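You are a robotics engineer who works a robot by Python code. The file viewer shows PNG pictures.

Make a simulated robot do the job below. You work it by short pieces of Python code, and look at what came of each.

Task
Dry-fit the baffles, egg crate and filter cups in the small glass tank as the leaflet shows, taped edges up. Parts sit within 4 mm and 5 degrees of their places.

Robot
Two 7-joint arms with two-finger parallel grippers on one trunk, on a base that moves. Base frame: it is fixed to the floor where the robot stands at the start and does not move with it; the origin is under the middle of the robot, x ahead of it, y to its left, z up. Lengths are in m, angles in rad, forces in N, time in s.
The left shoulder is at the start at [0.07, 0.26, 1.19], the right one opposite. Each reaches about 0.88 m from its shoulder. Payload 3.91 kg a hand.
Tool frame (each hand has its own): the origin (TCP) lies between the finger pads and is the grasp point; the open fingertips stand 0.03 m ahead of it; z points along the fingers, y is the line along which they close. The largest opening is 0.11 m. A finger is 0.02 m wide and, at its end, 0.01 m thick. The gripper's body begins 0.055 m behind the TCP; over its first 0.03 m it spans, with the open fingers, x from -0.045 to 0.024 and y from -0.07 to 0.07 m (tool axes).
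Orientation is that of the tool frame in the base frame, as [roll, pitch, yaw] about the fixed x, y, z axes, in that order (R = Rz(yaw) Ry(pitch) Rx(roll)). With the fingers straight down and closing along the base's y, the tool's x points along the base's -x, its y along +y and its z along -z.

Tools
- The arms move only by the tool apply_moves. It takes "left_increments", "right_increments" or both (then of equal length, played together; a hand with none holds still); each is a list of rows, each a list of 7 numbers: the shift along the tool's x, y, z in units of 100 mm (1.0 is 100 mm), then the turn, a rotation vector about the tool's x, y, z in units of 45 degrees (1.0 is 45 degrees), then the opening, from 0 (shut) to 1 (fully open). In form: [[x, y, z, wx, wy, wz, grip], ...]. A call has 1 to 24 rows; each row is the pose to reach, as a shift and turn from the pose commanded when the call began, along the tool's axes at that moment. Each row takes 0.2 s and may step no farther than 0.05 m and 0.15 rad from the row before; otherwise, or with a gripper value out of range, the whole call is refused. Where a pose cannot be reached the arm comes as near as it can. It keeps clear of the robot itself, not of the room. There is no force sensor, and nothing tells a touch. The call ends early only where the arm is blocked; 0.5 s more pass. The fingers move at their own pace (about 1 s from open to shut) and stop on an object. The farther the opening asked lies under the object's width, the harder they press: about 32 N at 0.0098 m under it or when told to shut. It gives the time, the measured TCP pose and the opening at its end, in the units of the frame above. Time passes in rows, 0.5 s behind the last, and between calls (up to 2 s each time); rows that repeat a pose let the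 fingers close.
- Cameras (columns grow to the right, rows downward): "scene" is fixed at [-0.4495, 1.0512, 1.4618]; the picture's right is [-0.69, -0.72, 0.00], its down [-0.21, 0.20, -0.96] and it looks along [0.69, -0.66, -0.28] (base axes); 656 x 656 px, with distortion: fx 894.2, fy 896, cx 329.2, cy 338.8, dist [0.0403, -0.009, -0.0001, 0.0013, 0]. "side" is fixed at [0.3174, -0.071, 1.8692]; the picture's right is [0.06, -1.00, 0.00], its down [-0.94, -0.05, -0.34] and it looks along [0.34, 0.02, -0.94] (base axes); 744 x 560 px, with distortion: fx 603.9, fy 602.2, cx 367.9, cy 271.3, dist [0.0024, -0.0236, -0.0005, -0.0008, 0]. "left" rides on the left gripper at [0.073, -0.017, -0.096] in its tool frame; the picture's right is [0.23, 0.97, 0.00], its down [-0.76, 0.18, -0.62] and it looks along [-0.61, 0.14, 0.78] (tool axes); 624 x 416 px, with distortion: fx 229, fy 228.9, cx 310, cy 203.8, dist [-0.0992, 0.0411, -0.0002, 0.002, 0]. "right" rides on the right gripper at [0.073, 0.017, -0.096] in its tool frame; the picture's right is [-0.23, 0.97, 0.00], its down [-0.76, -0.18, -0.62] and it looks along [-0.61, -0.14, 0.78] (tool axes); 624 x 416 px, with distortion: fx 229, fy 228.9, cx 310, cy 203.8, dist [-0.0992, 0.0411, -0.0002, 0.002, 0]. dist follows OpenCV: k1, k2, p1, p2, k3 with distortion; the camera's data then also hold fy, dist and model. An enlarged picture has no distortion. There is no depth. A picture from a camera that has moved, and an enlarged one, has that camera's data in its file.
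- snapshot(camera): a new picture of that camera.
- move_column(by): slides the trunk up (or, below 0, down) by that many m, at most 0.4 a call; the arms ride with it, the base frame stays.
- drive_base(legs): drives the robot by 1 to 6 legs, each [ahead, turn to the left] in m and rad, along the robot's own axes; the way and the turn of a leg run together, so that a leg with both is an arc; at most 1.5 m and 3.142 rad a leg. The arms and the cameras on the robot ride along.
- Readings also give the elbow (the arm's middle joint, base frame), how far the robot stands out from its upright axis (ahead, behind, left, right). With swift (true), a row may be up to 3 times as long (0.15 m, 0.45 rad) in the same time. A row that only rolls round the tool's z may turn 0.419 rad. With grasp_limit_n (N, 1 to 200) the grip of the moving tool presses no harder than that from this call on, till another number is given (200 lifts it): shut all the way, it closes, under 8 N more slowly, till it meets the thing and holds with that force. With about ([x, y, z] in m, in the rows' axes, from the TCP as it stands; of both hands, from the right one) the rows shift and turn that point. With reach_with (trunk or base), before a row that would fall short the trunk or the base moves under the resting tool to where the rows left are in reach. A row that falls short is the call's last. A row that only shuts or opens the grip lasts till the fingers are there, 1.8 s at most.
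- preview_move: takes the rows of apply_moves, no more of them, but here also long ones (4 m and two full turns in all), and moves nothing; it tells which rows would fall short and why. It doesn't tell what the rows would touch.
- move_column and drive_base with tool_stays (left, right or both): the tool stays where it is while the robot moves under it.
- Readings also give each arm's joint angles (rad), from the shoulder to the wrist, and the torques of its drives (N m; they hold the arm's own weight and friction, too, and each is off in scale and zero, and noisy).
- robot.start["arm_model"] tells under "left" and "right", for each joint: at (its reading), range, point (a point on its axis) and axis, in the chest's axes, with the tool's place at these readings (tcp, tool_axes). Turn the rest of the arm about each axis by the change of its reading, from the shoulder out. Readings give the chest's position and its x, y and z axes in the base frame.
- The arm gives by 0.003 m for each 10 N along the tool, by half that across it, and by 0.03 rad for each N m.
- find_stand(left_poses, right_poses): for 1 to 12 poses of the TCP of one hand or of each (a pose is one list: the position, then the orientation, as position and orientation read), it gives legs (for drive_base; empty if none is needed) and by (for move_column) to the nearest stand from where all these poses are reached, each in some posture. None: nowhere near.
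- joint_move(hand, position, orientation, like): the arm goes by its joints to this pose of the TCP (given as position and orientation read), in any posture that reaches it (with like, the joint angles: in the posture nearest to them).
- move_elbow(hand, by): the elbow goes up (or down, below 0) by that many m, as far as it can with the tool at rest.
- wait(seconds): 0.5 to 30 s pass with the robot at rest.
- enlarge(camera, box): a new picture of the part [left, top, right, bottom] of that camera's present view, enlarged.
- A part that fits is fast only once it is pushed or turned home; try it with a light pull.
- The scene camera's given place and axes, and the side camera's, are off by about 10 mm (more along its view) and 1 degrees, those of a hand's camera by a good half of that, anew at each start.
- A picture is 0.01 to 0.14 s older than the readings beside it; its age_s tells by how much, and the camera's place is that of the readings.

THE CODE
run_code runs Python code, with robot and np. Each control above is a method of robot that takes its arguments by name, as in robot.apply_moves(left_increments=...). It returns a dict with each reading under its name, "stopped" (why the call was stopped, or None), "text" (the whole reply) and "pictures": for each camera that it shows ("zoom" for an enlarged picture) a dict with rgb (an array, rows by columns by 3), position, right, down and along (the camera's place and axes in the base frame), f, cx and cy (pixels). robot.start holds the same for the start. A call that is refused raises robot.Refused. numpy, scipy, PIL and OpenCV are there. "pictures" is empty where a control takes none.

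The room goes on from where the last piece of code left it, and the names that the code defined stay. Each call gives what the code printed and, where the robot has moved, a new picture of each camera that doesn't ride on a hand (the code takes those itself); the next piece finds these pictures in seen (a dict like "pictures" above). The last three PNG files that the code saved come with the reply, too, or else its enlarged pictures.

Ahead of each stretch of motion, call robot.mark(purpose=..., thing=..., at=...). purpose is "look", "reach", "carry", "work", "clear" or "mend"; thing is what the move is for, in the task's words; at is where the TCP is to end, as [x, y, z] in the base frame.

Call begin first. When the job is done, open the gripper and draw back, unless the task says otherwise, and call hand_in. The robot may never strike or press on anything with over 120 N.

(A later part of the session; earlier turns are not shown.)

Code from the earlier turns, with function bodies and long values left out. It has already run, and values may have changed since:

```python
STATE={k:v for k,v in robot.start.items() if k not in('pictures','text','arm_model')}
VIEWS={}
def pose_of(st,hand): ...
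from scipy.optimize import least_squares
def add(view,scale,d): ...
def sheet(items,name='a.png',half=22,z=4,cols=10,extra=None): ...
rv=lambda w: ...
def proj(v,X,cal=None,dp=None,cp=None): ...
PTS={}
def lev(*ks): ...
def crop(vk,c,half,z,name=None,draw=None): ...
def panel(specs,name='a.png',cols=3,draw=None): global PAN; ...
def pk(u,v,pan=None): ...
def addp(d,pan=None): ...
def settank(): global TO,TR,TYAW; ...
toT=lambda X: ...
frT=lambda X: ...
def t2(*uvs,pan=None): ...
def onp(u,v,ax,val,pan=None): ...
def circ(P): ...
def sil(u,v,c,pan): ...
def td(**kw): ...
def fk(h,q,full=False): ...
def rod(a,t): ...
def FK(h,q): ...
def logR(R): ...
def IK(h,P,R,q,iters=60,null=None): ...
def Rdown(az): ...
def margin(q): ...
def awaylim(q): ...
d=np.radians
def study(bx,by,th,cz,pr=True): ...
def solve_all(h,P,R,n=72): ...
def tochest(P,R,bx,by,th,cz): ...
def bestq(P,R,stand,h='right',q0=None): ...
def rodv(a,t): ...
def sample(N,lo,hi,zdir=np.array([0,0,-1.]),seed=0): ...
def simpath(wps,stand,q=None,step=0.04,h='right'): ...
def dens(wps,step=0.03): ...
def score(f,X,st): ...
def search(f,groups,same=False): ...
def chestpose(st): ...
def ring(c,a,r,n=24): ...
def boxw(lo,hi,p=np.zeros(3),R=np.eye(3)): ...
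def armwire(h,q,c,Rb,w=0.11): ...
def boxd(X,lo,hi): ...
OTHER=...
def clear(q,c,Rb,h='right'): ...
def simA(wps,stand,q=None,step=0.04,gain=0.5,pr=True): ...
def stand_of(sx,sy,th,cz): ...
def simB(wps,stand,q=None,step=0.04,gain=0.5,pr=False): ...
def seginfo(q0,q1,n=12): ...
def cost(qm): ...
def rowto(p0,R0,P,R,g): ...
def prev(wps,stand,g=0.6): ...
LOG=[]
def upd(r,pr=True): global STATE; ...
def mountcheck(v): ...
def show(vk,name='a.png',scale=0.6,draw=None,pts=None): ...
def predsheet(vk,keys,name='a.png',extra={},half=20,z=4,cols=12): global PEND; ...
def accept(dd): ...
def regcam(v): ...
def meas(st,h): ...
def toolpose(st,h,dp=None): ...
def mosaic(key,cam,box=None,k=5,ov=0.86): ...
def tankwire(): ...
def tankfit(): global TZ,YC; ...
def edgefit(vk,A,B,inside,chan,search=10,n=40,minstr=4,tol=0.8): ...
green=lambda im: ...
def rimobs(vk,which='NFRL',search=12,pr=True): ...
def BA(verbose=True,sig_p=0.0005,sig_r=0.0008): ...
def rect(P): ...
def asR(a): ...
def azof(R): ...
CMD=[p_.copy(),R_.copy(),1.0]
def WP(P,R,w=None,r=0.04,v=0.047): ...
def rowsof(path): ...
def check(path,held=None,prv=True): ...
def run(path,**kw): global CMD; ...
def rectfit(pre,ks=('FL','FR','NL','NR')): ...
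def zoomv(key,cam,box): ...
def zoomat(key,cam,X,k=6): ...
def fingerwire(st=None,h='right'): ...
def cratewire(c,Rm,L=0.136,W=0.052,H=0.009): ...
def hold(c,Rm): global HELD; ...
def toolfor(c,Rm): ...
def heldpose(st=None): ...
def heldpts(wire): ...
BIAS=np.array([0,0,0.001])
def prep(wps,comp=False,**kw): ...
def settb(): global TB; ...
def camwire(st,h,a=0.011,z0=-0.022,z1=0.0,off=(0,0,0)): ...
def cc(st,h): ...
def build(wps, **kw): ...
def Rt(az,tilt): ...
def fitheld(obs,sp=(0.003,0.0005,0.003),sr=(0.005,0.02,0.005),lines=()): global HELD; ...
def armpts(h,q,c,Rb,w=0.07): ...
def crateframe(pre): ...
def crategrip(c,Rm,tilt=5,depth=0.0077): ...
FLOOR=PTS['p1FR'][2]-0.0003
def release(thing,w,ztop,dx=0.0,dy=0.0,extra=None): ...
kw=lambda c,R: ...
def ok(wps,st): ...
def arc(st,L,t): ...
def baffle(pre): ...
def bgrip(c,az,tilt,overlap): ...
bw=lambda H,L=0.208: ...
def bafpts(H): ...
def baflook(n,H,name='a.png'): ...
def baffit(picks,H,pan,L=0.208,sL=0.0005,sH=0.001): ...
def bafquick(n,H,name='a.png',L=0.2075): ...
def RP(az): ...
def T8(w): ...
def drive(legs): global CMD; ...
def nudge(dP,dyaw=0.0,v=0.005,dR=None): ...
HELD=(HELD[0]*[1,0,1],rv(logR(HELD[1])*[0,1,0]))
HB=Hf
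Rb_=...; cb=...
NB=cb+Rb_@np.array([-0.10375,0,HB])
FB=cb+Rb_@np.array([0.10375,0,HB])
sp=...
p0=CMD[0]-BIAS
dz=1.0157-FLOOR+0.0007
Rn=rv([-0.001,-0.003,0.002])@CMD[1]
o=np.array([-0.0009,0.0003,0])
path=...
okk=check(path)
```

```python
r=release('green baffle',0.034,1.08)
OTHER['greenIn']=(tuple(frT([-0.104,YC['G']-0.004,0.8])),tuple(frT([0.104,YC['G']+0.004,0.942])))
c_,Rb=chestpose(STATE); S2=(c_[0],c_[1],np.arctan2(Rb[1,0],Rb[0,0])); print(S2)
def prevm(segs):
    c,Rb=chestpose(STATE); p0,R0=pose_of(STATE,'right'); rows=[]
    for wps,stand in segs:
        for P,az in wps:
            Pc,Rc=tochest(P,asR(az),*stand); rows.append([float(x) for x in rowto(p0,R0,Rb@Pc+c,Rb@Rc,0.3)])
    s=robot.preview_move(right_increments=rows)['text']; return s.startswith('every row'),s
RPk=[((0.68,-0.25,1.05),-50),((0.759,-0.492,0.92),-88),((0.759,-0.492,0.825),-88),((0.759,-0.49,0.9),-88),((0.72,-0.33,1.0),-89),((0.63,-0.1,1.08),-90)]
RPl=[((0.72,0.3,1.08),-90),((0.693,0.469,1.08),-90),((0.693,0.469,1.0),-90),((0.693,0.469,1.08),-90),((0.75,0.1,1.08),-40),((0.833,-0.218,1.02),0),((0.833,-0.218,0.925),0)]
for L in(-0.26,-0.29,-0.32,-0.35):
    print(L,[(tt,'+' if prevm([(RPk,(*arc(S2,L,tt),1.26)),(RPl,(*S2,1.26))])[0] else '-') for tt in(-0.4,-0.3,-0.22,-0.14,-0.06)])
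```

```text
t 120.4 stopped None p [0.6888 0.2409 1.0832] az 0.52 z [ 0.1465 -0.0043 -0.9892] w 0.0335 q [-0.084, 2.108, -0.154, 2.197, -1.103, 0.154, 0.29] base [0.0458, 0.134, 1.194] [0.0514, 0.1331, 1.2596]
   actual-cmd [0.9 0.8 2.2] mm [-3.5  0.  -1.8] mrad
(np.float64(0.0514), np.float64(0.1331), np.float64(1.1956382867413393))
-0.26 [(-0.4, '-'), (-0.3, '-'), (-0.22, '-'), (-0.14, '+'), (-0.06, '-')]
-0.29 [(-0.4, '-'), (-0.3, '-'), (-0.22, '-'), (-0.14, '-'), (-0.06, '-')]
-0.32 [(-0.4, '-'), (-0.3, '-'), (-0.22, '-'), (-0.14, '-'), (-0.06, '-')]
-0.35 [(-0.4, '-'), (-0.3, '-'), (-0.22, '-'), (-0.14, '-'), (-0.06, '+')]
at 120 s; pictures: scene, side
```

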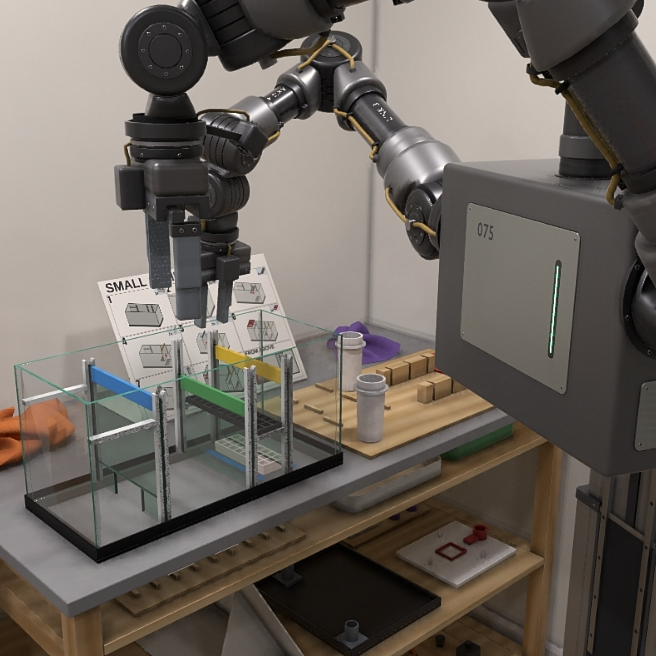

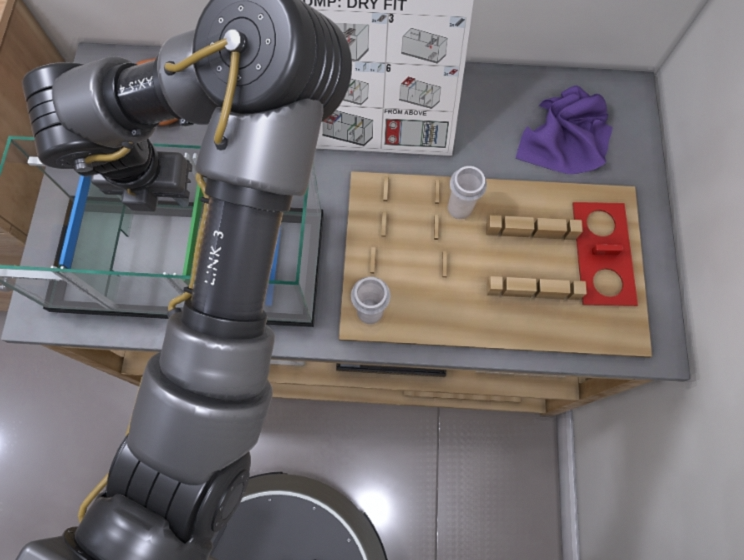

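```python
def redseq(L,tt,dz):
    s3=arc(S2,L,tt)
    return [([((0.70,-0.25,1.06),-50),((0.759,-0.492,0.87+dz),-88)],(*s3,1.26)),([((0.759,-0.492,0.825),-88)],(*s3,1.26-dz)),([((0.759,-0.492,0.86+dz),-88),((0.72,-0.3,1.06),-89),((0.63,-0.1,1.08),-90)],(*s3,1.26)),(RPl,(*S2,1.26))]
for dz in(0.11,0.15):
  for L in(-0.2,-0.24,-0.28):
    print(dz,L,[(tt,'+' if prevm(redseq(L,tt,dz))[0] else '-') for tt in(-0.35,-0.25,-0.15,-0.05,0.05)])
```

```text
0.11 -0.2 [(-0.35, '-'), (-0.25, '+'), (-0.15, '+'), (-0.05, '-'), (0.05, '-')]
0.11 -0.24 [(-0.35, '-'), (-0.25, '+'), (-0.15, '+'), (-0.05, '+'), (0.05, '+')]
0.11 -0.28 [(-0.35, '-'), (-0.25, '+'), (-0.15, '+'), (-0.05, '+'), (0.05, '+')]
0.15 -0.2 [(-0.35, '+'), (-0.25, '+'), (-0.15, '+'), (-0.05, '+'), (0.05, '+')]
0.15 -0.24 [(-0.35, '+'), (-0.25, '+'), (-0.15, '+'), (-0.05, '+'), (0.05, '+')]
0.15 -0.28 [(-0.35, '+'), (-0.25, '+'), (-0.15, '+'), (-0.05, '+'), (0.05, '+')]
at 120 s; pictures: scene, side
```

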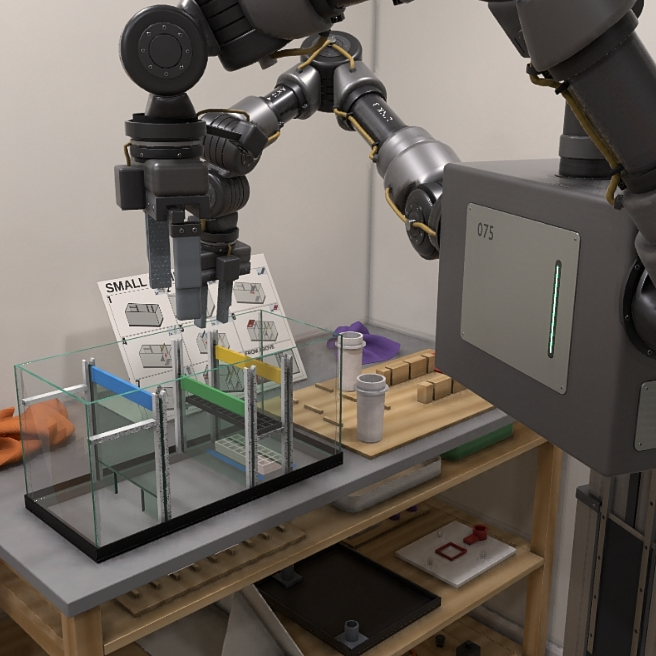

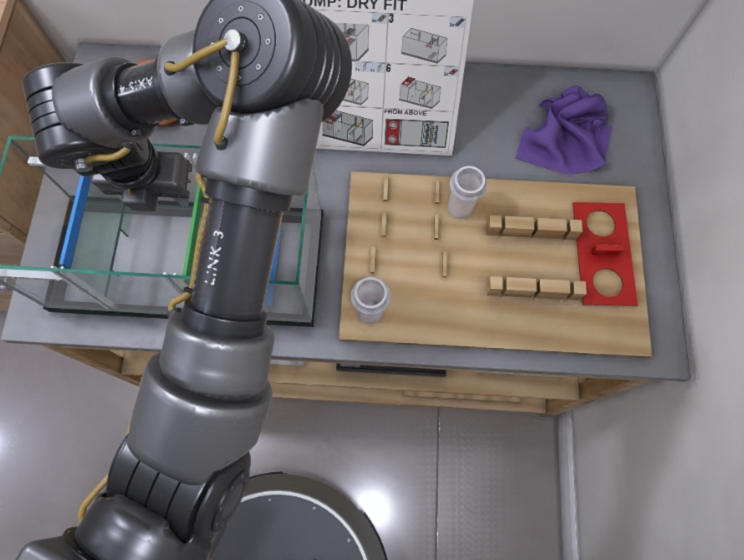

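```python
add('R26',1/0.8,dict(tFL=(134,104)))
rimobs('R26','FL',14)
sd=BA(False); tankfit(); settb(); FLOOR=PTS['p1FR'][2]-0.0003; BOARD=PTS['bNL'][2]; RIMZ=1.018+TZ
FL,FR,NL,NR=[PTS['r'+k] for k in('FL','FR','NL','NR')]; cr=(FL+FR+NL+NR)/4; lx=(FL-NL+FR-NR)/2; ly=(FL-FR+NL-NR)/2
yawr=np.degrees(np.arctan2(lx[1],lx[0])); print(cr,np.linalg.norm(lx),np.linalg.norm(ly),yawr,BOARD)
azr=yawr-90; gr=np.array([cr[0],cr[1],cr[2]+0.003+0.03])
robot.mark(purpose='reach',thing='red cup holder plate',at=gr.tolist())
r=drive([[-0.23,-0.15]])
if not r['stopped']:
    path=prep([WP((0.70,-0.26,1.07),-50,0.044,r=0.1),WP(gr+[0,0,0.035+0.15],azr)],vend=0.01)
    if check(path):
        r=run(path)
        if not r['stopped']:
            r=upd(robot.move_column(by=-0.15)); CMD[0][2]-=0.15; print(pose_of(STATE,'right')[0]-CMD[0])
            v=mosaic('R34','right',[60,0,564,300],k=3,ov=0.8)
            def redwire(c,R):  # c: centre of top face, R: tool-like axes (x along the short side)
                o=boxw((-0.05,-0.1035,0),(0.05,0.1035,0.004),c,R)[:1]+boxw((-0.025,-0.006,-0.026),(0.025,0.006,0),c,R)
                return o+[ring(c+R@np.array([0,s*0.06,0]),R[:,2],0.0275,48) for s in(-1,1)]
            show('R34','a.png',0.9,draw=redwire(cr,Rdown(d(azr))))
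```

```text
R26 F o [6.1 6. ] 39 | R26 F i [-7.1 -7.2] 37 | R26 L o [2.1 2.9] 37 | R26 L i [-1.8 -3.4] 35 | 
rms 0.60 big: [(('S0', 'w2NR'), [0.6, 3.0])]
tank centre [0.6935 0.2852 0.    ] yaw 0.0051691958936549015
{'Y': np.float64(-0.12184918699091972), 'G': np.float64(-0.04603745784805233), 'U': np.float64(0.12197786252557051)} 0.002020007482605557
[ 0.758  -0.4915  0.7928] 0.2065783469655635 0.09990157601281317 2.1633047021035217 0.7888539474727725
t 122.8 stopped None p [ 0.5992 -0.0619  1.0828] az -8.08 z [ 0.1444 -0.0251 -0.9892] w 0.0335 q [-0.084, 2.108, -0.152, 2.196, -1.103, 0.154, 0.288] base [-0.0457, -0.0724, 1.046] [-0.0475, -0.0719, 1.2586]
   after drive actual-cmd [1.4 0.  1.8] [-2.5  0.4 -0.5]
rows 13 arm (0.059, 'cam', 'wall', [0.758, -0.491, 1.012]) fingers/load (0.0945, 'tank', [0.607, -0.08, 1.08]) q [ 0.38  1.8  -1.52  0.67 -0.81  0.97  0.3 ]
every row is in reach
t 125.8 stopped None p [ 0.7594 -0.4924  1.0137] az -87.43 z [ 0.0006  0.     -1.    ] w 0.0435 q [0.374, 1.773, -1.485, 0.613, -0.892, 0.972, 0.222] base [-0.0457, -0.0724, 1.046] [-0.0492, -0.0731, 1.2589]
   actual-cmd [ 1.4 -0.9  1.9] mm [ 0.  -0.6  7. ] mrad
t 128.3 stopped None p [ 0.7585 -0.4929  0.8638] az -87.43 z [ 0.0026 -0.0009 -1.    ] w 0.0435 q [0.372, 1.775, -1.484, 0.613, -0.895, 0.97, 0.22] base [-0.0457, -0.0724, 1.046] [-0.0482, -0.0734, 1.1098]
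[ 0.0005 -0.0014  0.002 ]
at 128 s; pictures: scene, side, a.png
```

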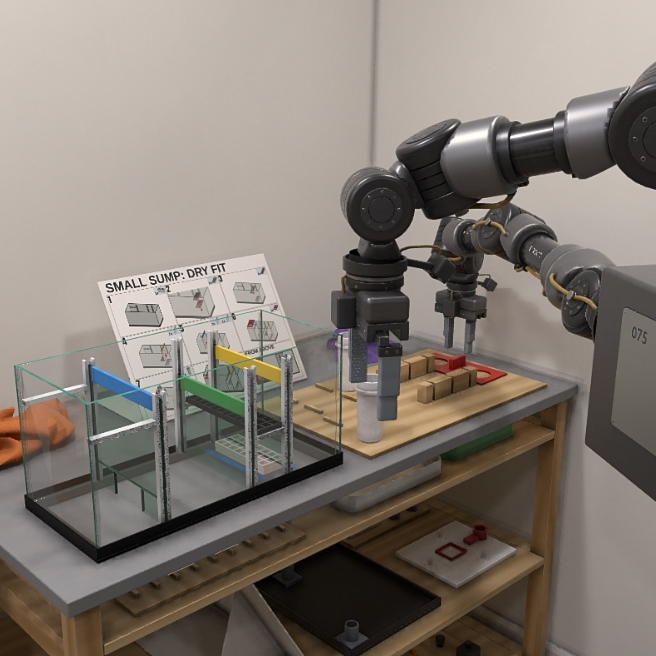

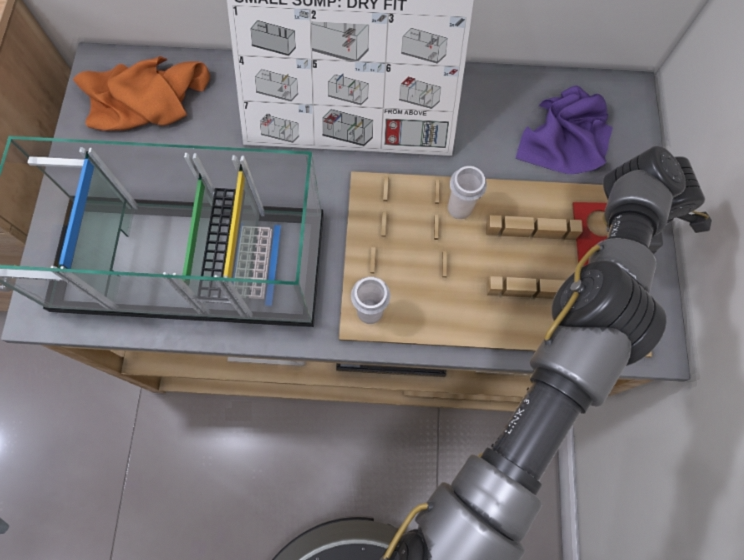

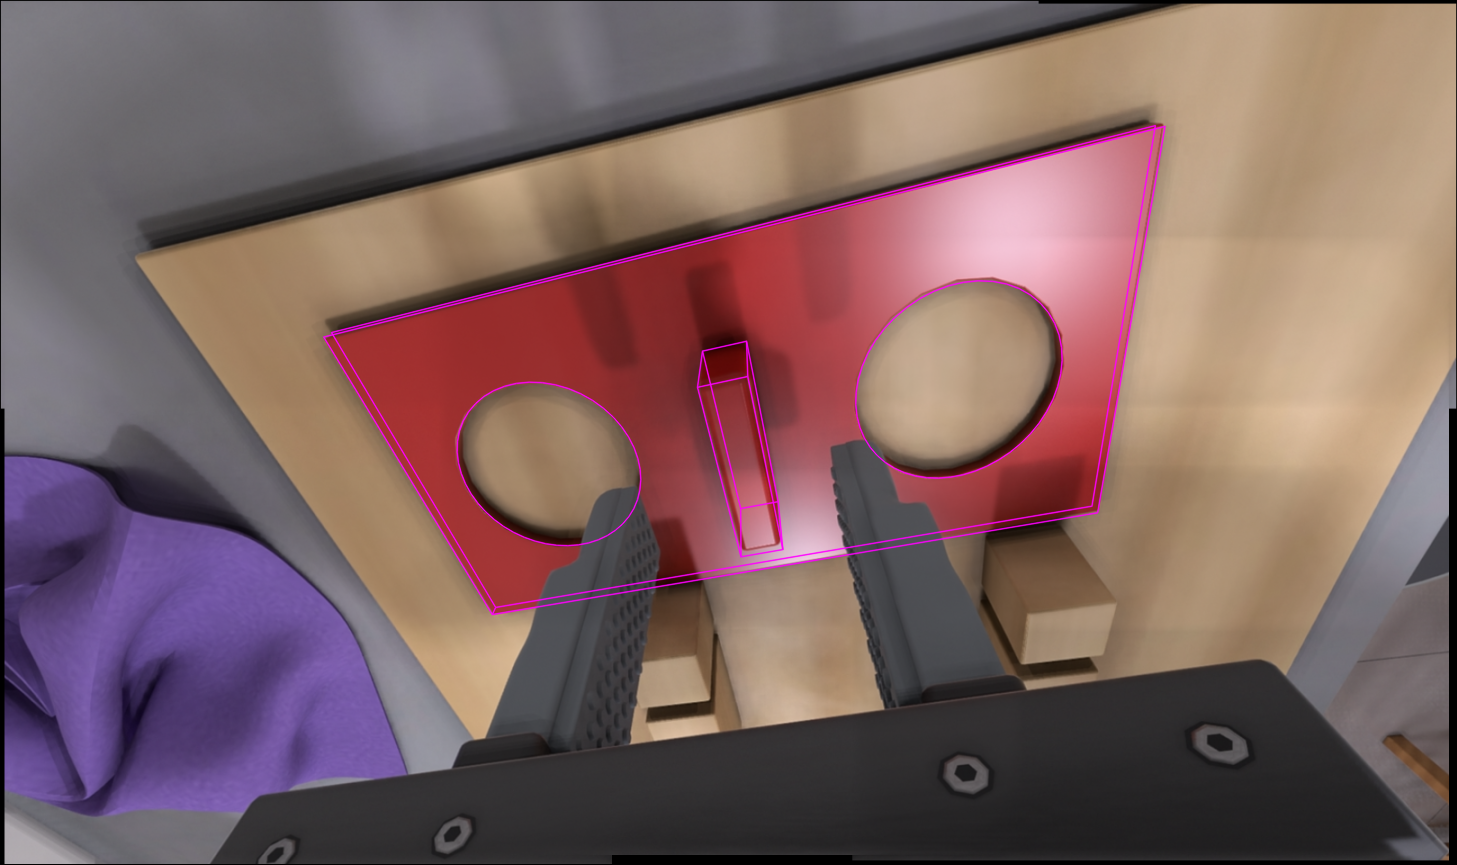

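```python
gr[2]=cr[2]+0.002+0.03
path=prep([WP(gr+[0,-0.0003,0],azr,v=0.015)],comp='rot',v0=0.008,vend=0.004)
if check(path):
    path+=[(path[-1][0],path[-1][1],0.0)]
    r=run(path)
    hold(cr,Rdown(d(azr))); hc,hR=heldpose()
    v=mosaic('R35','right',[20,0,604,290],k=3,ov=0.8)
    RC={'rFR':(0.05,-0.1035,0),'rNR':(0.05,0.1035,0),'rNL':(-0.05,0.1035,0),'rFL':(-0.05,-0.1035,0)}
    RCUV={k:proj(v,hc+hR@np.array(q)) for k,q in RC.items()}
    sheet([('R35',k,uv) for k,uv in RCUV.items()],'a.png',half=25,z=5,cols=4)
```

```text
rows 4 arm (0.059, 'cam', 'wall', [0.758, -0.491, 0.852]) fingers/load (0.1474, 'wall', [0.758, -0.491, 0.852]) q [ 0.55  1.71 -1.67  0.6  -0.83  0.93  0.28]
every row is in reach
t 130.2 stopped None p [ 0.7586 -0.4912  0.8256] az -88.06 z [ 0.0006  0.     -1.    ] w 0.0115 q [0.565, 1.707, -1.662, 0.572, -0.873, 0.932, 0.232] base [-0.0457, -0.0724, 1.046] [-0.0478, -0.0733, 1.1097]
   actual-cmd [ 1.4 -0.3  2.8] mm [-0.5 -3.3  2.7] mrad
held [0.0003 0.0007 0.0328] [-0.0006 -0.     -0.004 ]
at 130 s; pictures: scene, side, a.png
```

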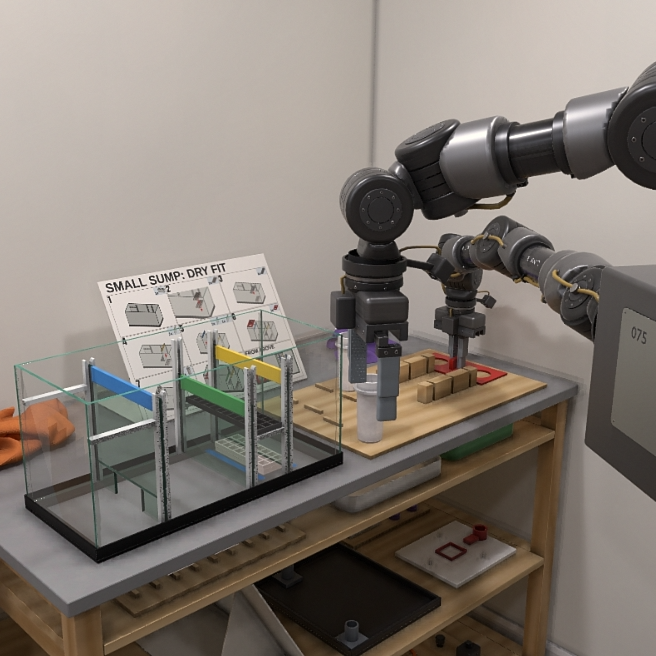

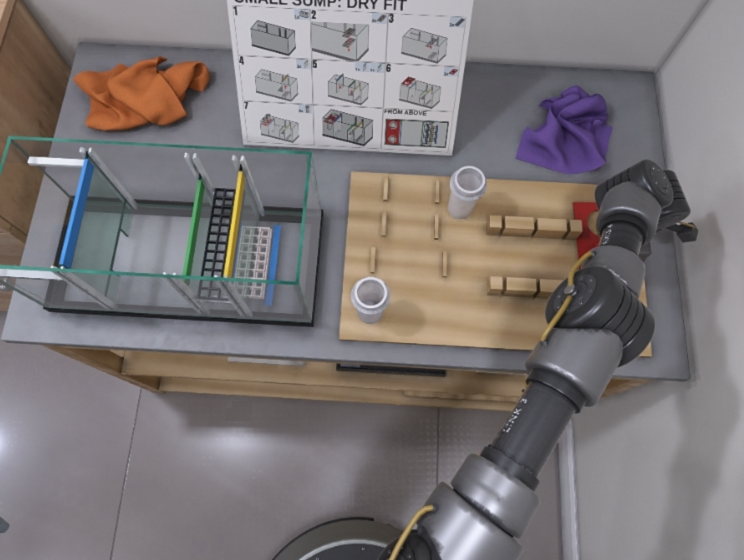

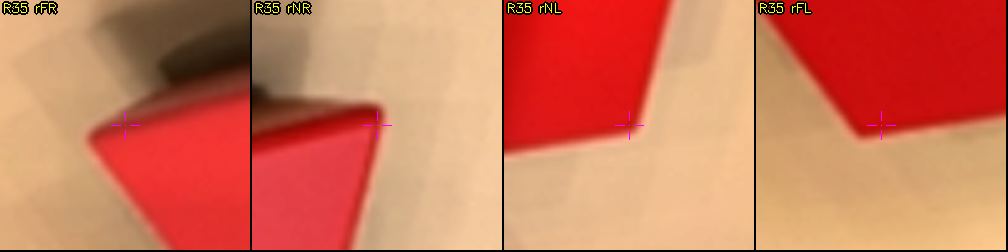

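```python
off=dict(rFR=(-37,13),rNR=(7,-12),rNL=(8,5),rFL=(-21,14))
fitheld([('R35',RC[k],RCUV[k]+np.array(o)/5) for k,o in off.items()],sp=(0.003,0.003,0.002),sr=(0.003,0.003,0.01))
YR=(YC['U']+0.0092+0.235)/2; LEDGER=0.962+TZ; RR=Rdown(TYAW-np.pi/2)
Prh,Rr_=toolfor(frT([0,YR,RIMZ+0.007+0.004]),RR); Prf,_=toolfor(frT([0,YR,LEDGER+0.004]),RR); print(YR,Prh,Prf,azof(Rr_),Rr_[:,2])
robot.mark(purpose='carry',thing='red cup holder plate',at=Prf.tolist())
r=upd(robot.move_column(by=0.15)); CMD[0][2]+=0.15
zc=Prh[2]+0.03
def redpts(): return np.concatenate([np.concatenate([np.linspace(a,b,8) for a,b in zip(s[:-1],s[1:])]) for s in redwire(*HELD)[:1]])
if STATE['right_width']>0.008:
    path=prep([WP((0.73,-0.36,1.05),-86,r=0.08),WP((0.66,-0.08,zc),-90)],v0=0.012,vend=0.015)
    if check(path,redpts()):
        r=run(path)
        r=drive([[0.23,0.15]])
        if not r['stopped']:
            path=prep([WP((Prh[0],Prh[1],zc),Rr_,r=0.02),WP(Prh,Rr_,v=0.01)],v0=0.012,vend=0.004)
            if check(path,redpts()):
                r=run(path); 
                v=mosaic('R36','right',[20,0,604,290],k=4,ov=0.8)
                hc,hR=heldpose(); print(toT(hc),azof(hR),hR[:,2])
                show('R36','a.png',0.7,draw=redwire(hc,hR)[:1]+tankwire()[:2]+tankwire()[10:14])
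```

```text
held [0.0004 0.0002 0.032 ] [-0.0001  0.0005 -0.005 ] res [-0.  -0.4  0.  -0.4 -0.7  0.6  0.8  0.5]
0.18308893126278525 [0.6927 0.4687 1.063 ] [0.6927 0.4687 1.    ] -89.98877686975469 [ 0.0001  0.0005 -1.    ]
t 132.6 stopped None p [ 0.7588 -0.4916  0.9741] az -88.06 z [ 0.0006  0.     -1.    ] w 0.0111 q [0.562, 1.7, -1.649, 0.553, -0.897, 0.934, 0.208] base [-0.0457, -0.0724, 1.046] [-0.0477, -0.0729, 1.2581]
rows 12 arm (0.075, 'cam', 'wall', [0.754, -0.476, 0.982]) fingers/load (0.0845, 'tank', [0.66, -0.08, 1.094]) q [-0.08  1.92  0.    1.81 -1.4   0.32  1.32]
every row is in reach
t 135.6 stopped None p [ 0.6615 -0.0788  1.0963] az -89.84 z [-0.0036 -0.002  -1.    ] w 0.0111 q [-0.101, 2.056, -0.164, 1.829, -1.178, 0.401, 1.365] base [-0.0457, -0.0724, 1.046] [-0.0475, -0.0724, 1.2588]
   actual-cmd [1.5 1.2 2.3] mm [-2.   3.6  2.8] mrad
t 138.0 stopped None p [0.7552 0.2245 1.0966] az -81.53 z [ 0.002  -0.0027 -1.    ] w 0.0111 q [-0.099, 2.056, -0.166, 1.833, -1.178, 0.396, 1.367] base [0.0518, 0.1363, 1.191] [0.0513, 0.1305, 1.2582]
   after drive actual-cmd [2.6 0.1 2.6] [-2.7 -2.   4. ]
rows 11 arm (0.099, 'body', 'tank', [0.693, 0.469, 1.064]) fingers/load (0.0081, 'tank', [0.693, 0.469, 1.064]) q [-0.88  2.48  0.39  1.53 -0.87  0.55  1.93]
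every row is in reach
t 140.6 stopped None p [0.6945 0.4705 1.066 ] az -89.67 z [-0.0006 -0.006  -1.    ] w 0.0111 q [-0.897, 2.468, 0.428, 1.517, -0.92, 0.545, 1.906] base [0.0518, 0.1363, 1.191] [0.0522, 0.131, 1.2588]
   actual-cmd [1.8 1.8 2. ] mm [-6.5  0.7  5.6] mrad
[0.0013 0.185  1.0344] -89.28683908666235 [-0.0006 -0.0055 -1.    ]
at 141 s; pictures: scene, side, a.png
```

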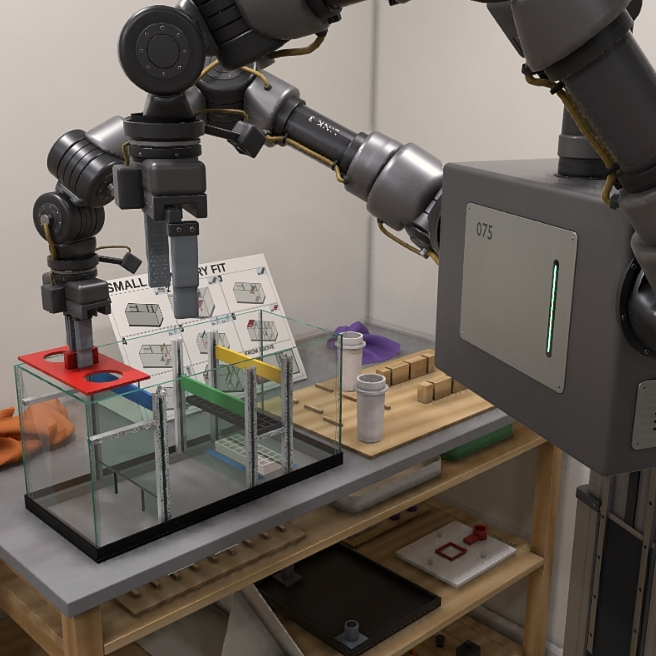

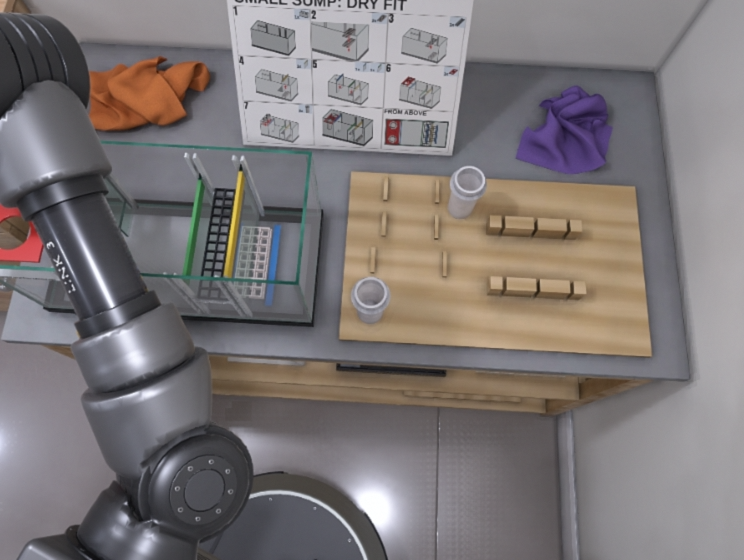

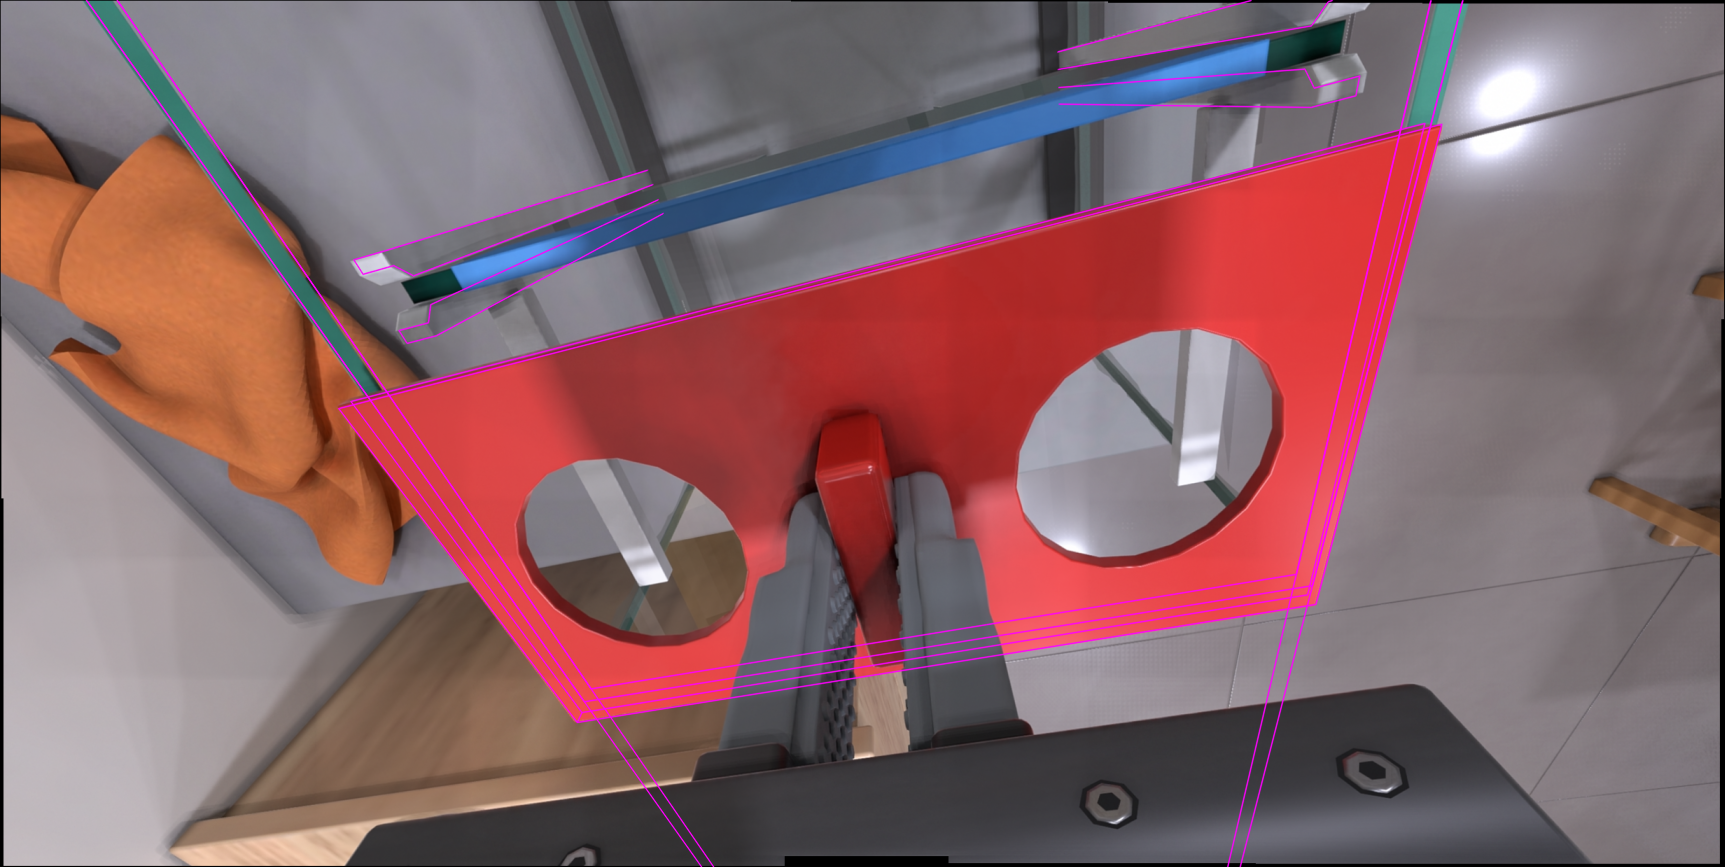

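```python
def redlook(n,name='a.png'):
    hc,hR=heldpose(); C={k:hc+hR@np.array(q) for k,q in RC.items()}
    zoomat(f'Ca{n}','scene',(C['rFL']+C['rNL'])/2,6); zoomat(f'Cb{n}','scene',C['rNR'],6); zoomat(f'S{n}','side',C['rNR'],6)
    V=VIEWS[f'R{n}']
    sp=[(f'Ca{n}',C['rFL'],40,4),(f'Ca{n}',C['rNL'],40,4),(f'Cb{n}',C['rNR'],40,4),(f'S{n}',C['rNR'],40,4)]
    sp+=[(f'R{n}',frT([s*0.101,YC['U']+0.005,1.0025+TZ]),53,3) for s in(1,-1)]
    return panel(sp,name,cols=6,draw=boxw((-0.05,-0.1035,0),(0.05,0.1035,0.004),hc,hR))
P11=redlook(36)
rimobs('R36','NF',14)
```

```text
R36 F o [-5.6 -4.6] 21 | R36 F i [5.6 4.2] 22 |
at 141 s; pictures: a.png
```

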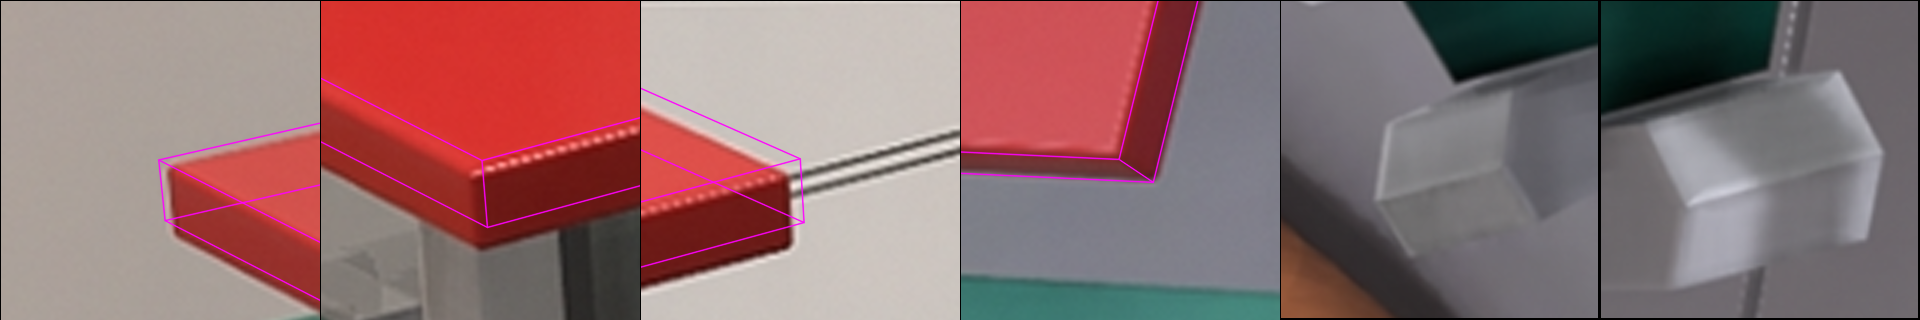

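```python
import inspect
def redfit(picks,pan,sL=0.0005,sW=0.0004,sT=0.0003,pri=(0.003,0.003,0.003),prr=(0.01,0.01,0.01)):
    hc,hR=heldpose(); ob=[(k,top)+pk(u,v,pan) for k,top,u,v in picks]
    def loc(k,top,x):
        q=np.array(RC[k],float); return np.array([np.sign(q[0])*(0.05+x[6]/2),np.sign(q[1])*(0.1033+x[7]/2),0 if top else 0.004+x[8]])
    def res(x):
        R=rv(x[3:6])@hR; r=[x[:3]/pri,x[3:6]/prr,[x[6]/sW,x[7]/sL,x[8]/sT]]
        for k,top,vk,uv in ob:
            r.append((proj(VIEWS[vk],hc+x[:3]+R@loc(k,top,x))-uv)/0.7)
        return np.concatenate(r)
    s=least_squares(res,np.zeros(9),x_scale=0.001); x=s.x; R=rv(x[3:6])@hR; c=hc+x[:3]
    sd=np.sqrt(np.diag(np.linalg.inv(s.jac.T@s.jac)))
    print('res',np.round(s.fun[9:]*0.7,1)); print('x',np.round(x*1000,1),'sd',np.round(sd*1000,1)); print('centre T',toT(c),'rot vs target',logR(R@RR.T))
    for k in RC: print(k,toT(c+R@loc(k,0,x)))
    return c,R
pk36=[('rFL',1,167,170),('rFL',0,173,236),('rNL',1,473,176),('rNL',0,478,250),('rNR',1,790,175),('rNR',0,793,246),('rNR',1,1119,157),('rNR',0,1157,181)]
c,R=redfit(pk36,P11)
print(heldpose()[0], toT(heldpose()[0]))
print([ (k,toT(heldpose()[0]+heldpose()[1]@np.array(q))) for k,q in RC.items()])
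P11b=redlook(36)
```

```text
res [-0.2  0.   0.1 -0.  -0.2  0.2  0.  -0.2 -0.3  0.1 -0.  -0.4  0.3  0.2  0.1  0.4]
x [ 0.4 -0.  -1.  -1.3 -1.2 -3.9 -0.3 -0.1  0.3] sd [0.3 0.2 0.2 1.6 1.2 1.3 0.1 0.5 0.1]
centre T [0.0017 0.185  1.0334] rot vs target [-0.0068 -0.0006  0.0034]
rFR [0.1051 0.1355 1.0295]
rNR [-0.1014  0.1348  1.0294]
rNL [-0.1017  0.2344  1.0287]
rFL [0.1048 0.2351 1.0288]
[0.6939 0.4702 1.0344] [0.0013 0.185  1.0344]
[('rFR', array([0.1052, 0.1358, 1.0346])), ('rNR', array([-0.1018,  0.1343,  1.0347])), ('rNL', array([-0.1025,  0.2343,  1.0342])), ('rFL', array([0.1045, 0.2358, 1.0341]))]
at 141 s; pictures: a.png
```

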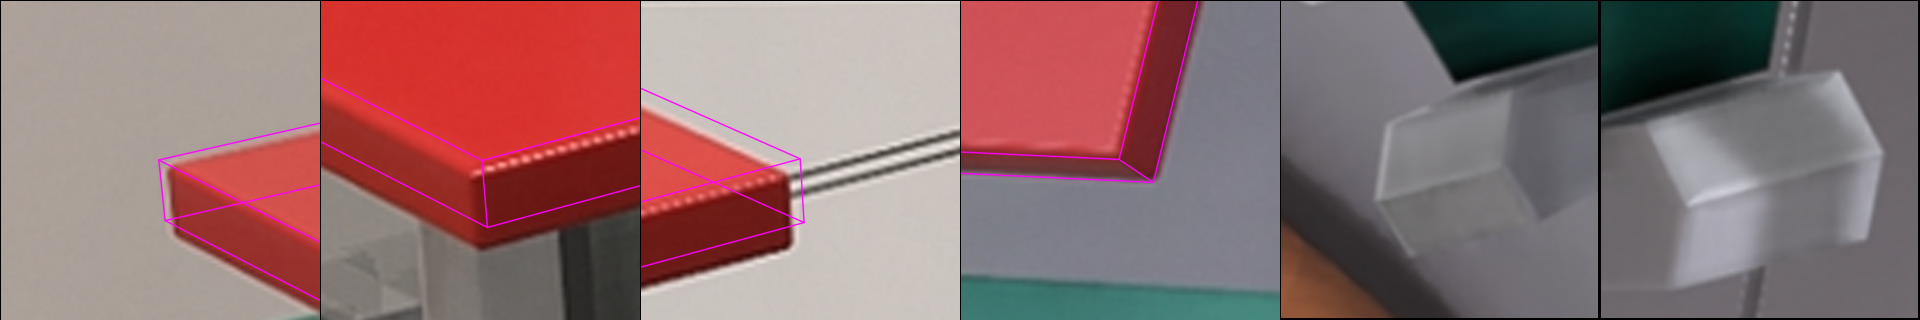

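View a.png

```text
The path a.png is not an absolute path, it should start with `/`. Maybe you meant /a.png?
```

```python
hold(c,R)
robot.mark(purpose='carry',thing='red cup holder plate',at=[0.6927,0.4687,1.0])
path=nudge([-0.0006,-0.0009,-0.004],dR=[0.003,0,-0.001]); print(len(path)); r=run(path)
def redlook2(n,name='a.png'):
    hc,hR=heldpose(); C={k:hc+hR@np.array(q) for k,q in RC.items()}
    zoomat(f'Ca{n}','scene',(C['rFL']+C['rNL'])/2,6); zoomat(f'Cb{n}','scene',C['rNR'],6); zoomat(f'S{n}','side',C['rNR'],6)
    sp=[(f'Ca{n}',C['rFL'],40,5),(f'Ca{n}',C['rNL'],40,5),(f'Cb{n}',C['rNR'],40,5),(f'S{n}',C['rNR'],40,5)]
    return panel(sp,name,cols=4,draw=boxw((-0.04985,-0.10325,0),(0.04985,0.10325,0.0043),hc,hR))
hc,hR=heldpose(); print(toT(hc),logR(hR@RR.T))
P12=redlook2(37)
```

```text
held [ 0.0005 -0.0002  0.0329] [ 0.0011  0.0019 -0.0011]
1
t 141.3 stopped None p [0.693  0.4709 1.0623] az -89.67 z [ 0.0016 -0.006  -1.    ] w 0.0111 q [-0.902, 2.466, 0.431, 1.524, -0.916, 0.534, 1.913] base [0.0518, 0.1363, 1.191] [0.0523, 0.1309, 1.2588]
   actual-cmd [0.9 3.1 2.3] mm [-9.5 -1.5  6.6] mrad
[0.0007 0.185  1.0294] [-0.0078 -0.0027  0.0017]
at 141 s; pictures: scene, side, a.png
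```

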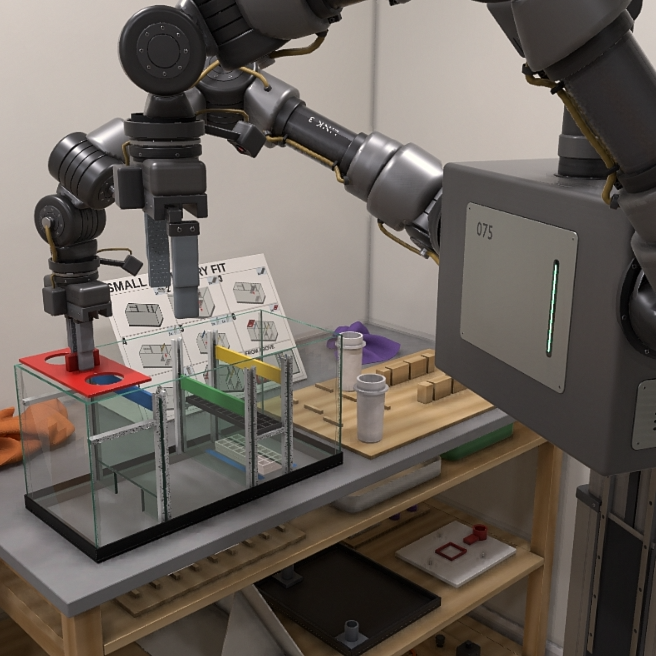

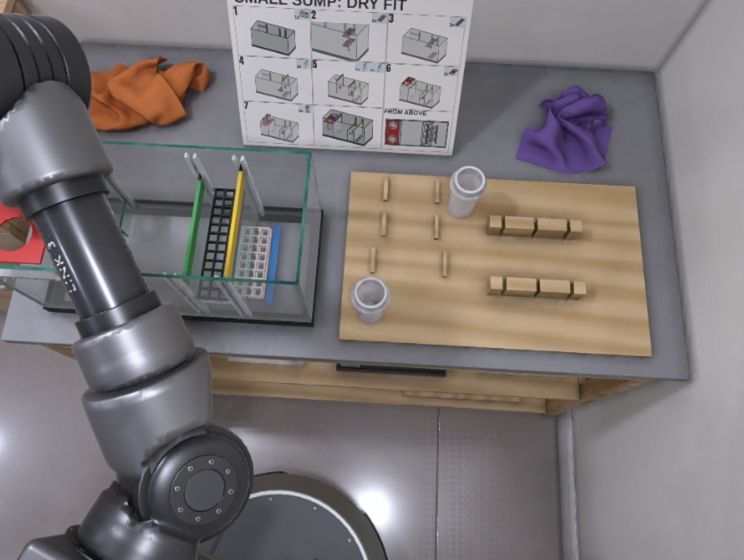

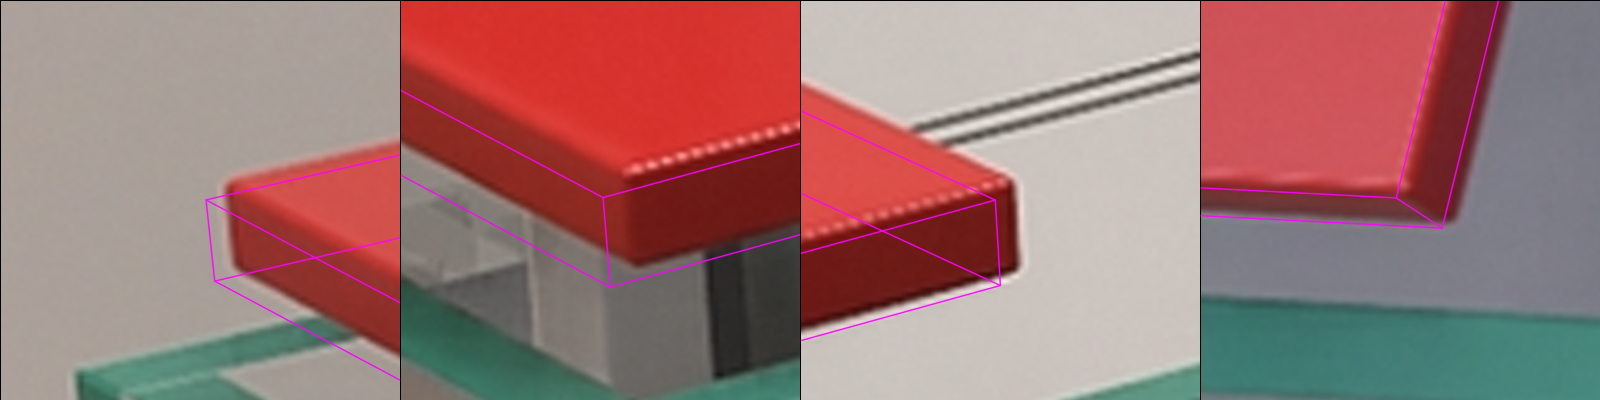

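```python
pk37=[('rFL',1,225,183),('rFL',0,233,268),('rNL',1,628,173),('rNL',0,636,266),('rNR',1,1014,180),('rNR',0,1020,267),('rNR',1,1410,189),('rNR',0,1457,221)]
c,R=redfit(pk37,P12)
```

```text
res [-0.1  0.3  0.  -0.2 -0.1  0.2 -0.2 -0.2 -0.1 -0.3 -0.3 -0.3  0.3  0.5  0.2  0.2]
x [ 0.1 -1.1  0.7  0.3  1.   1.2 -0.5 -0.1  0.4] sd [0.3 0.2 0.2 1.7 1.2 1.3 0.1 0.5 0.1]
centre T [0.0008 0.1839 1.03  ] rot vs target [-0.0076 -0.0017  0.0029]
rFR [0.1042 0.1344 1.0262]
rNR [-0.1023  0.1338  1.0259]
rNL [-0.1026  0.2334  1.0251]
rFL [0.1039 0.234  1.0254]
at 141 s; pictures: none, as the robot has not moved
```

```python
hold(c,R)
p0=CMD[0]-BIAS; R0=rv([0.002,0,-0.001])@CMD[1]
path=[(CMD[0]+[-0.0005,-0.0006,-0.002],R0,0.0),(CMD[0]+[-0.0005,-0.0006,-0.005],R0,0.0),(CMD[0]+[-0.0005,-0.0006,-0.009],R0,0.0)]
r=run(path)
hc,hR=heldpose(); print(toT(hc),logR(hR@RR.T))
P13=redlook2(38)
```

```text
held [ 0.0016 -0.0003  0.0323] [ 0.0001  0.0016 -0.0023]
t 142.2 stopped None p [0.6943 0.4698 1.0501] az -90.07 z [-0.0016  0.008  -1.    ] w 0.0111 q [-0.916, 2.447, 0.435, 1.534, -0.899, 0.506, 1.925] base [0.0518, 0.1363, 1.191] [0.052, 0.1311, 1.2588]
   actual-cmd [ 2.7  2.6 -0.9] mm [2.5 1.7 0.6] mrad
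[0.002  0.1833 1.0178] [ 0.0064  0.0015 -0.0041]
at 142 s; pictures: scene, side, a.png
```

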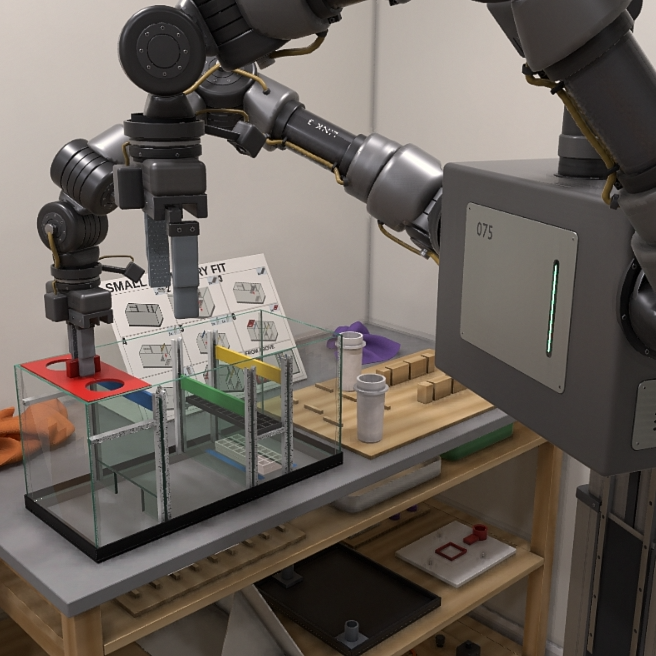

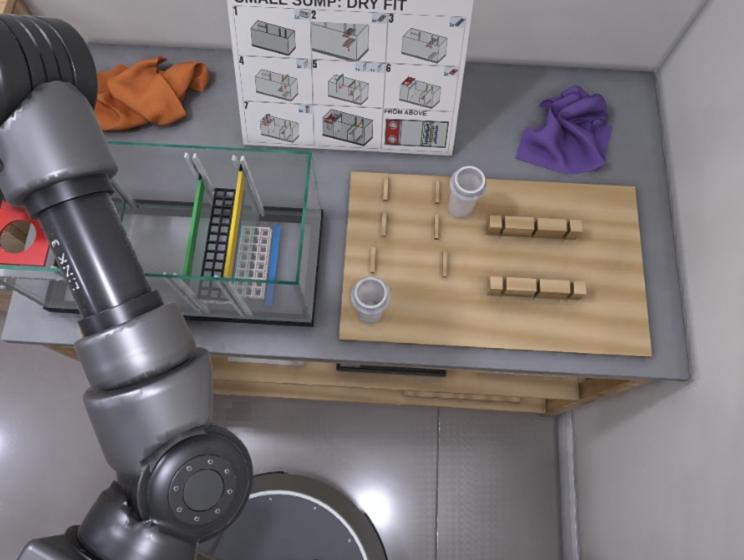

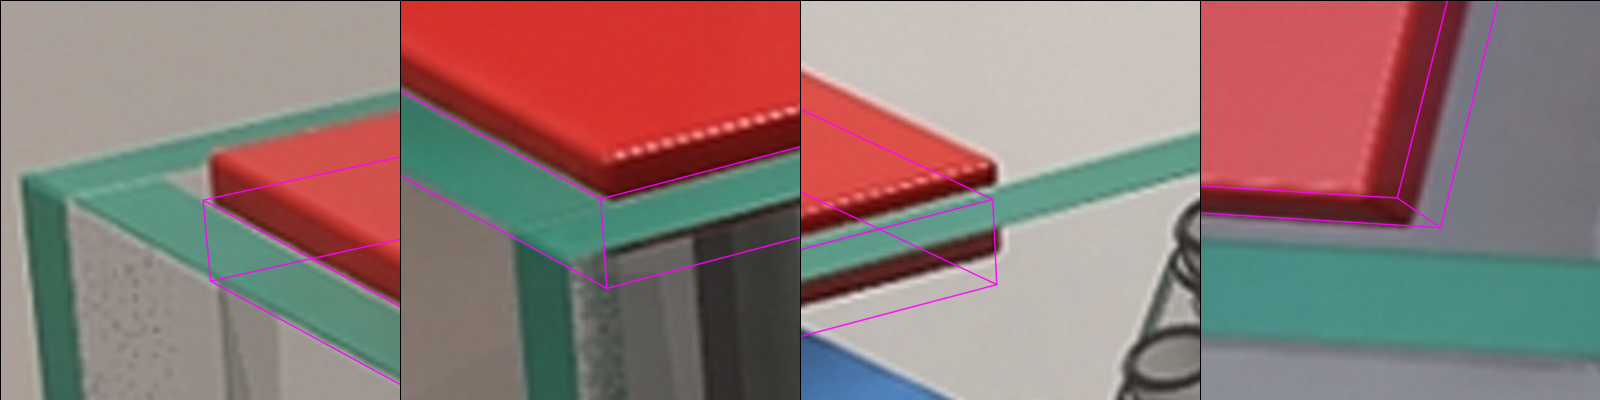

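```python
pk38=[('rFL',1,208,157),('rNL',1,609,161),('rNR',1,996,164),('rNR',0,1001,251),('rNR',1,1367,193),('rNR',0,1413,226)]
c,R=redfit(pk38,P13)
print(STATE['right_torques'] if 'right_torques' in STATE else [k for k in STATE.keys()])
```

```text
res [-0.1  0.  -0.3  0.  -0.1 -0.1 -0.3 -0.5  0.6  0.7  0.1  0.1]
x [-0.7 -0.   2.2 -0.5 -2.  -0.3 -0.6 -0.1  0.3] sd [0.3 0.2 0.2 2.2 1.4 1.5 0.2 0.5 0.2]
centre T [0.0013 0.1832 1.02  ] rot vs target [ 0.0059 -0.0005 -0.0044]
rFR [0.1044 0.1331 1.0155]
rNR [-0.1022  0.134   1.0154]
rNL [-0.1017  0.2334  1.0159]
rFL [0.1048 0.2325 1.016 ]
['stopped', 'time_s', 'left_position', 'left_orientation', 'left_width', 'left_joint angles', 'left_joint torques', 'left_elbow', 'right_position', 'right_orientation', 'right_width', 'right_joint angles', 'right_joint torques', 'right_elbow', "right joints allow a turn about the tool's z of", 'trunk travel left (down, up)', 'robot x, y, heading', 'stands out', 'chest position', 'chest axes']
at 142 s; pictures: none, as the robot has not moved
```

```python
hold(c,R)
b=CMD[0].copy(); R0=CMD[1].copy()
path=[(b+[-0.0005,0.0001,-0.004],R0,0.0),(b+[-0.0008,0.0002,-0.010],R0,0.0),(b+[-0.0008,0.0002,-0.016],R0,0.0)]
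r=run(path)
hc,hR=heldpose(); print(toT(hc),logR(hR@RR.T), STATE['right_joint torques'])
P14=redlook2(39)
```

```text
held [0.0016 0.0004 0.0301] [ 0.0021  0.0021 -0.002 ]
t 143.2 stopped None p [0.6924 0.4685 1.0361] az -90.18 z [-0.0004  0.007  -1.    ] w 0.0111 q [-0.948, 2.442, 0.44, 1.539, -0.878, 0.48, 1.934] base [0.0518, 0.1363, 1.191] [0.0522, 0.131, 1.2588]
   actual-cmd [1.6 1.1 1.1] mm [ 1.5  0.5 -1.4] mrad
[-0.0006  0.1819  1.006 ] [ 0.0049 -0.0017 -0.0064] [25.52, 3.55, 7.71, -2.3, 0.33, 0.1, 0.04]
at 143 s; pictures: scene, side, a.png
```

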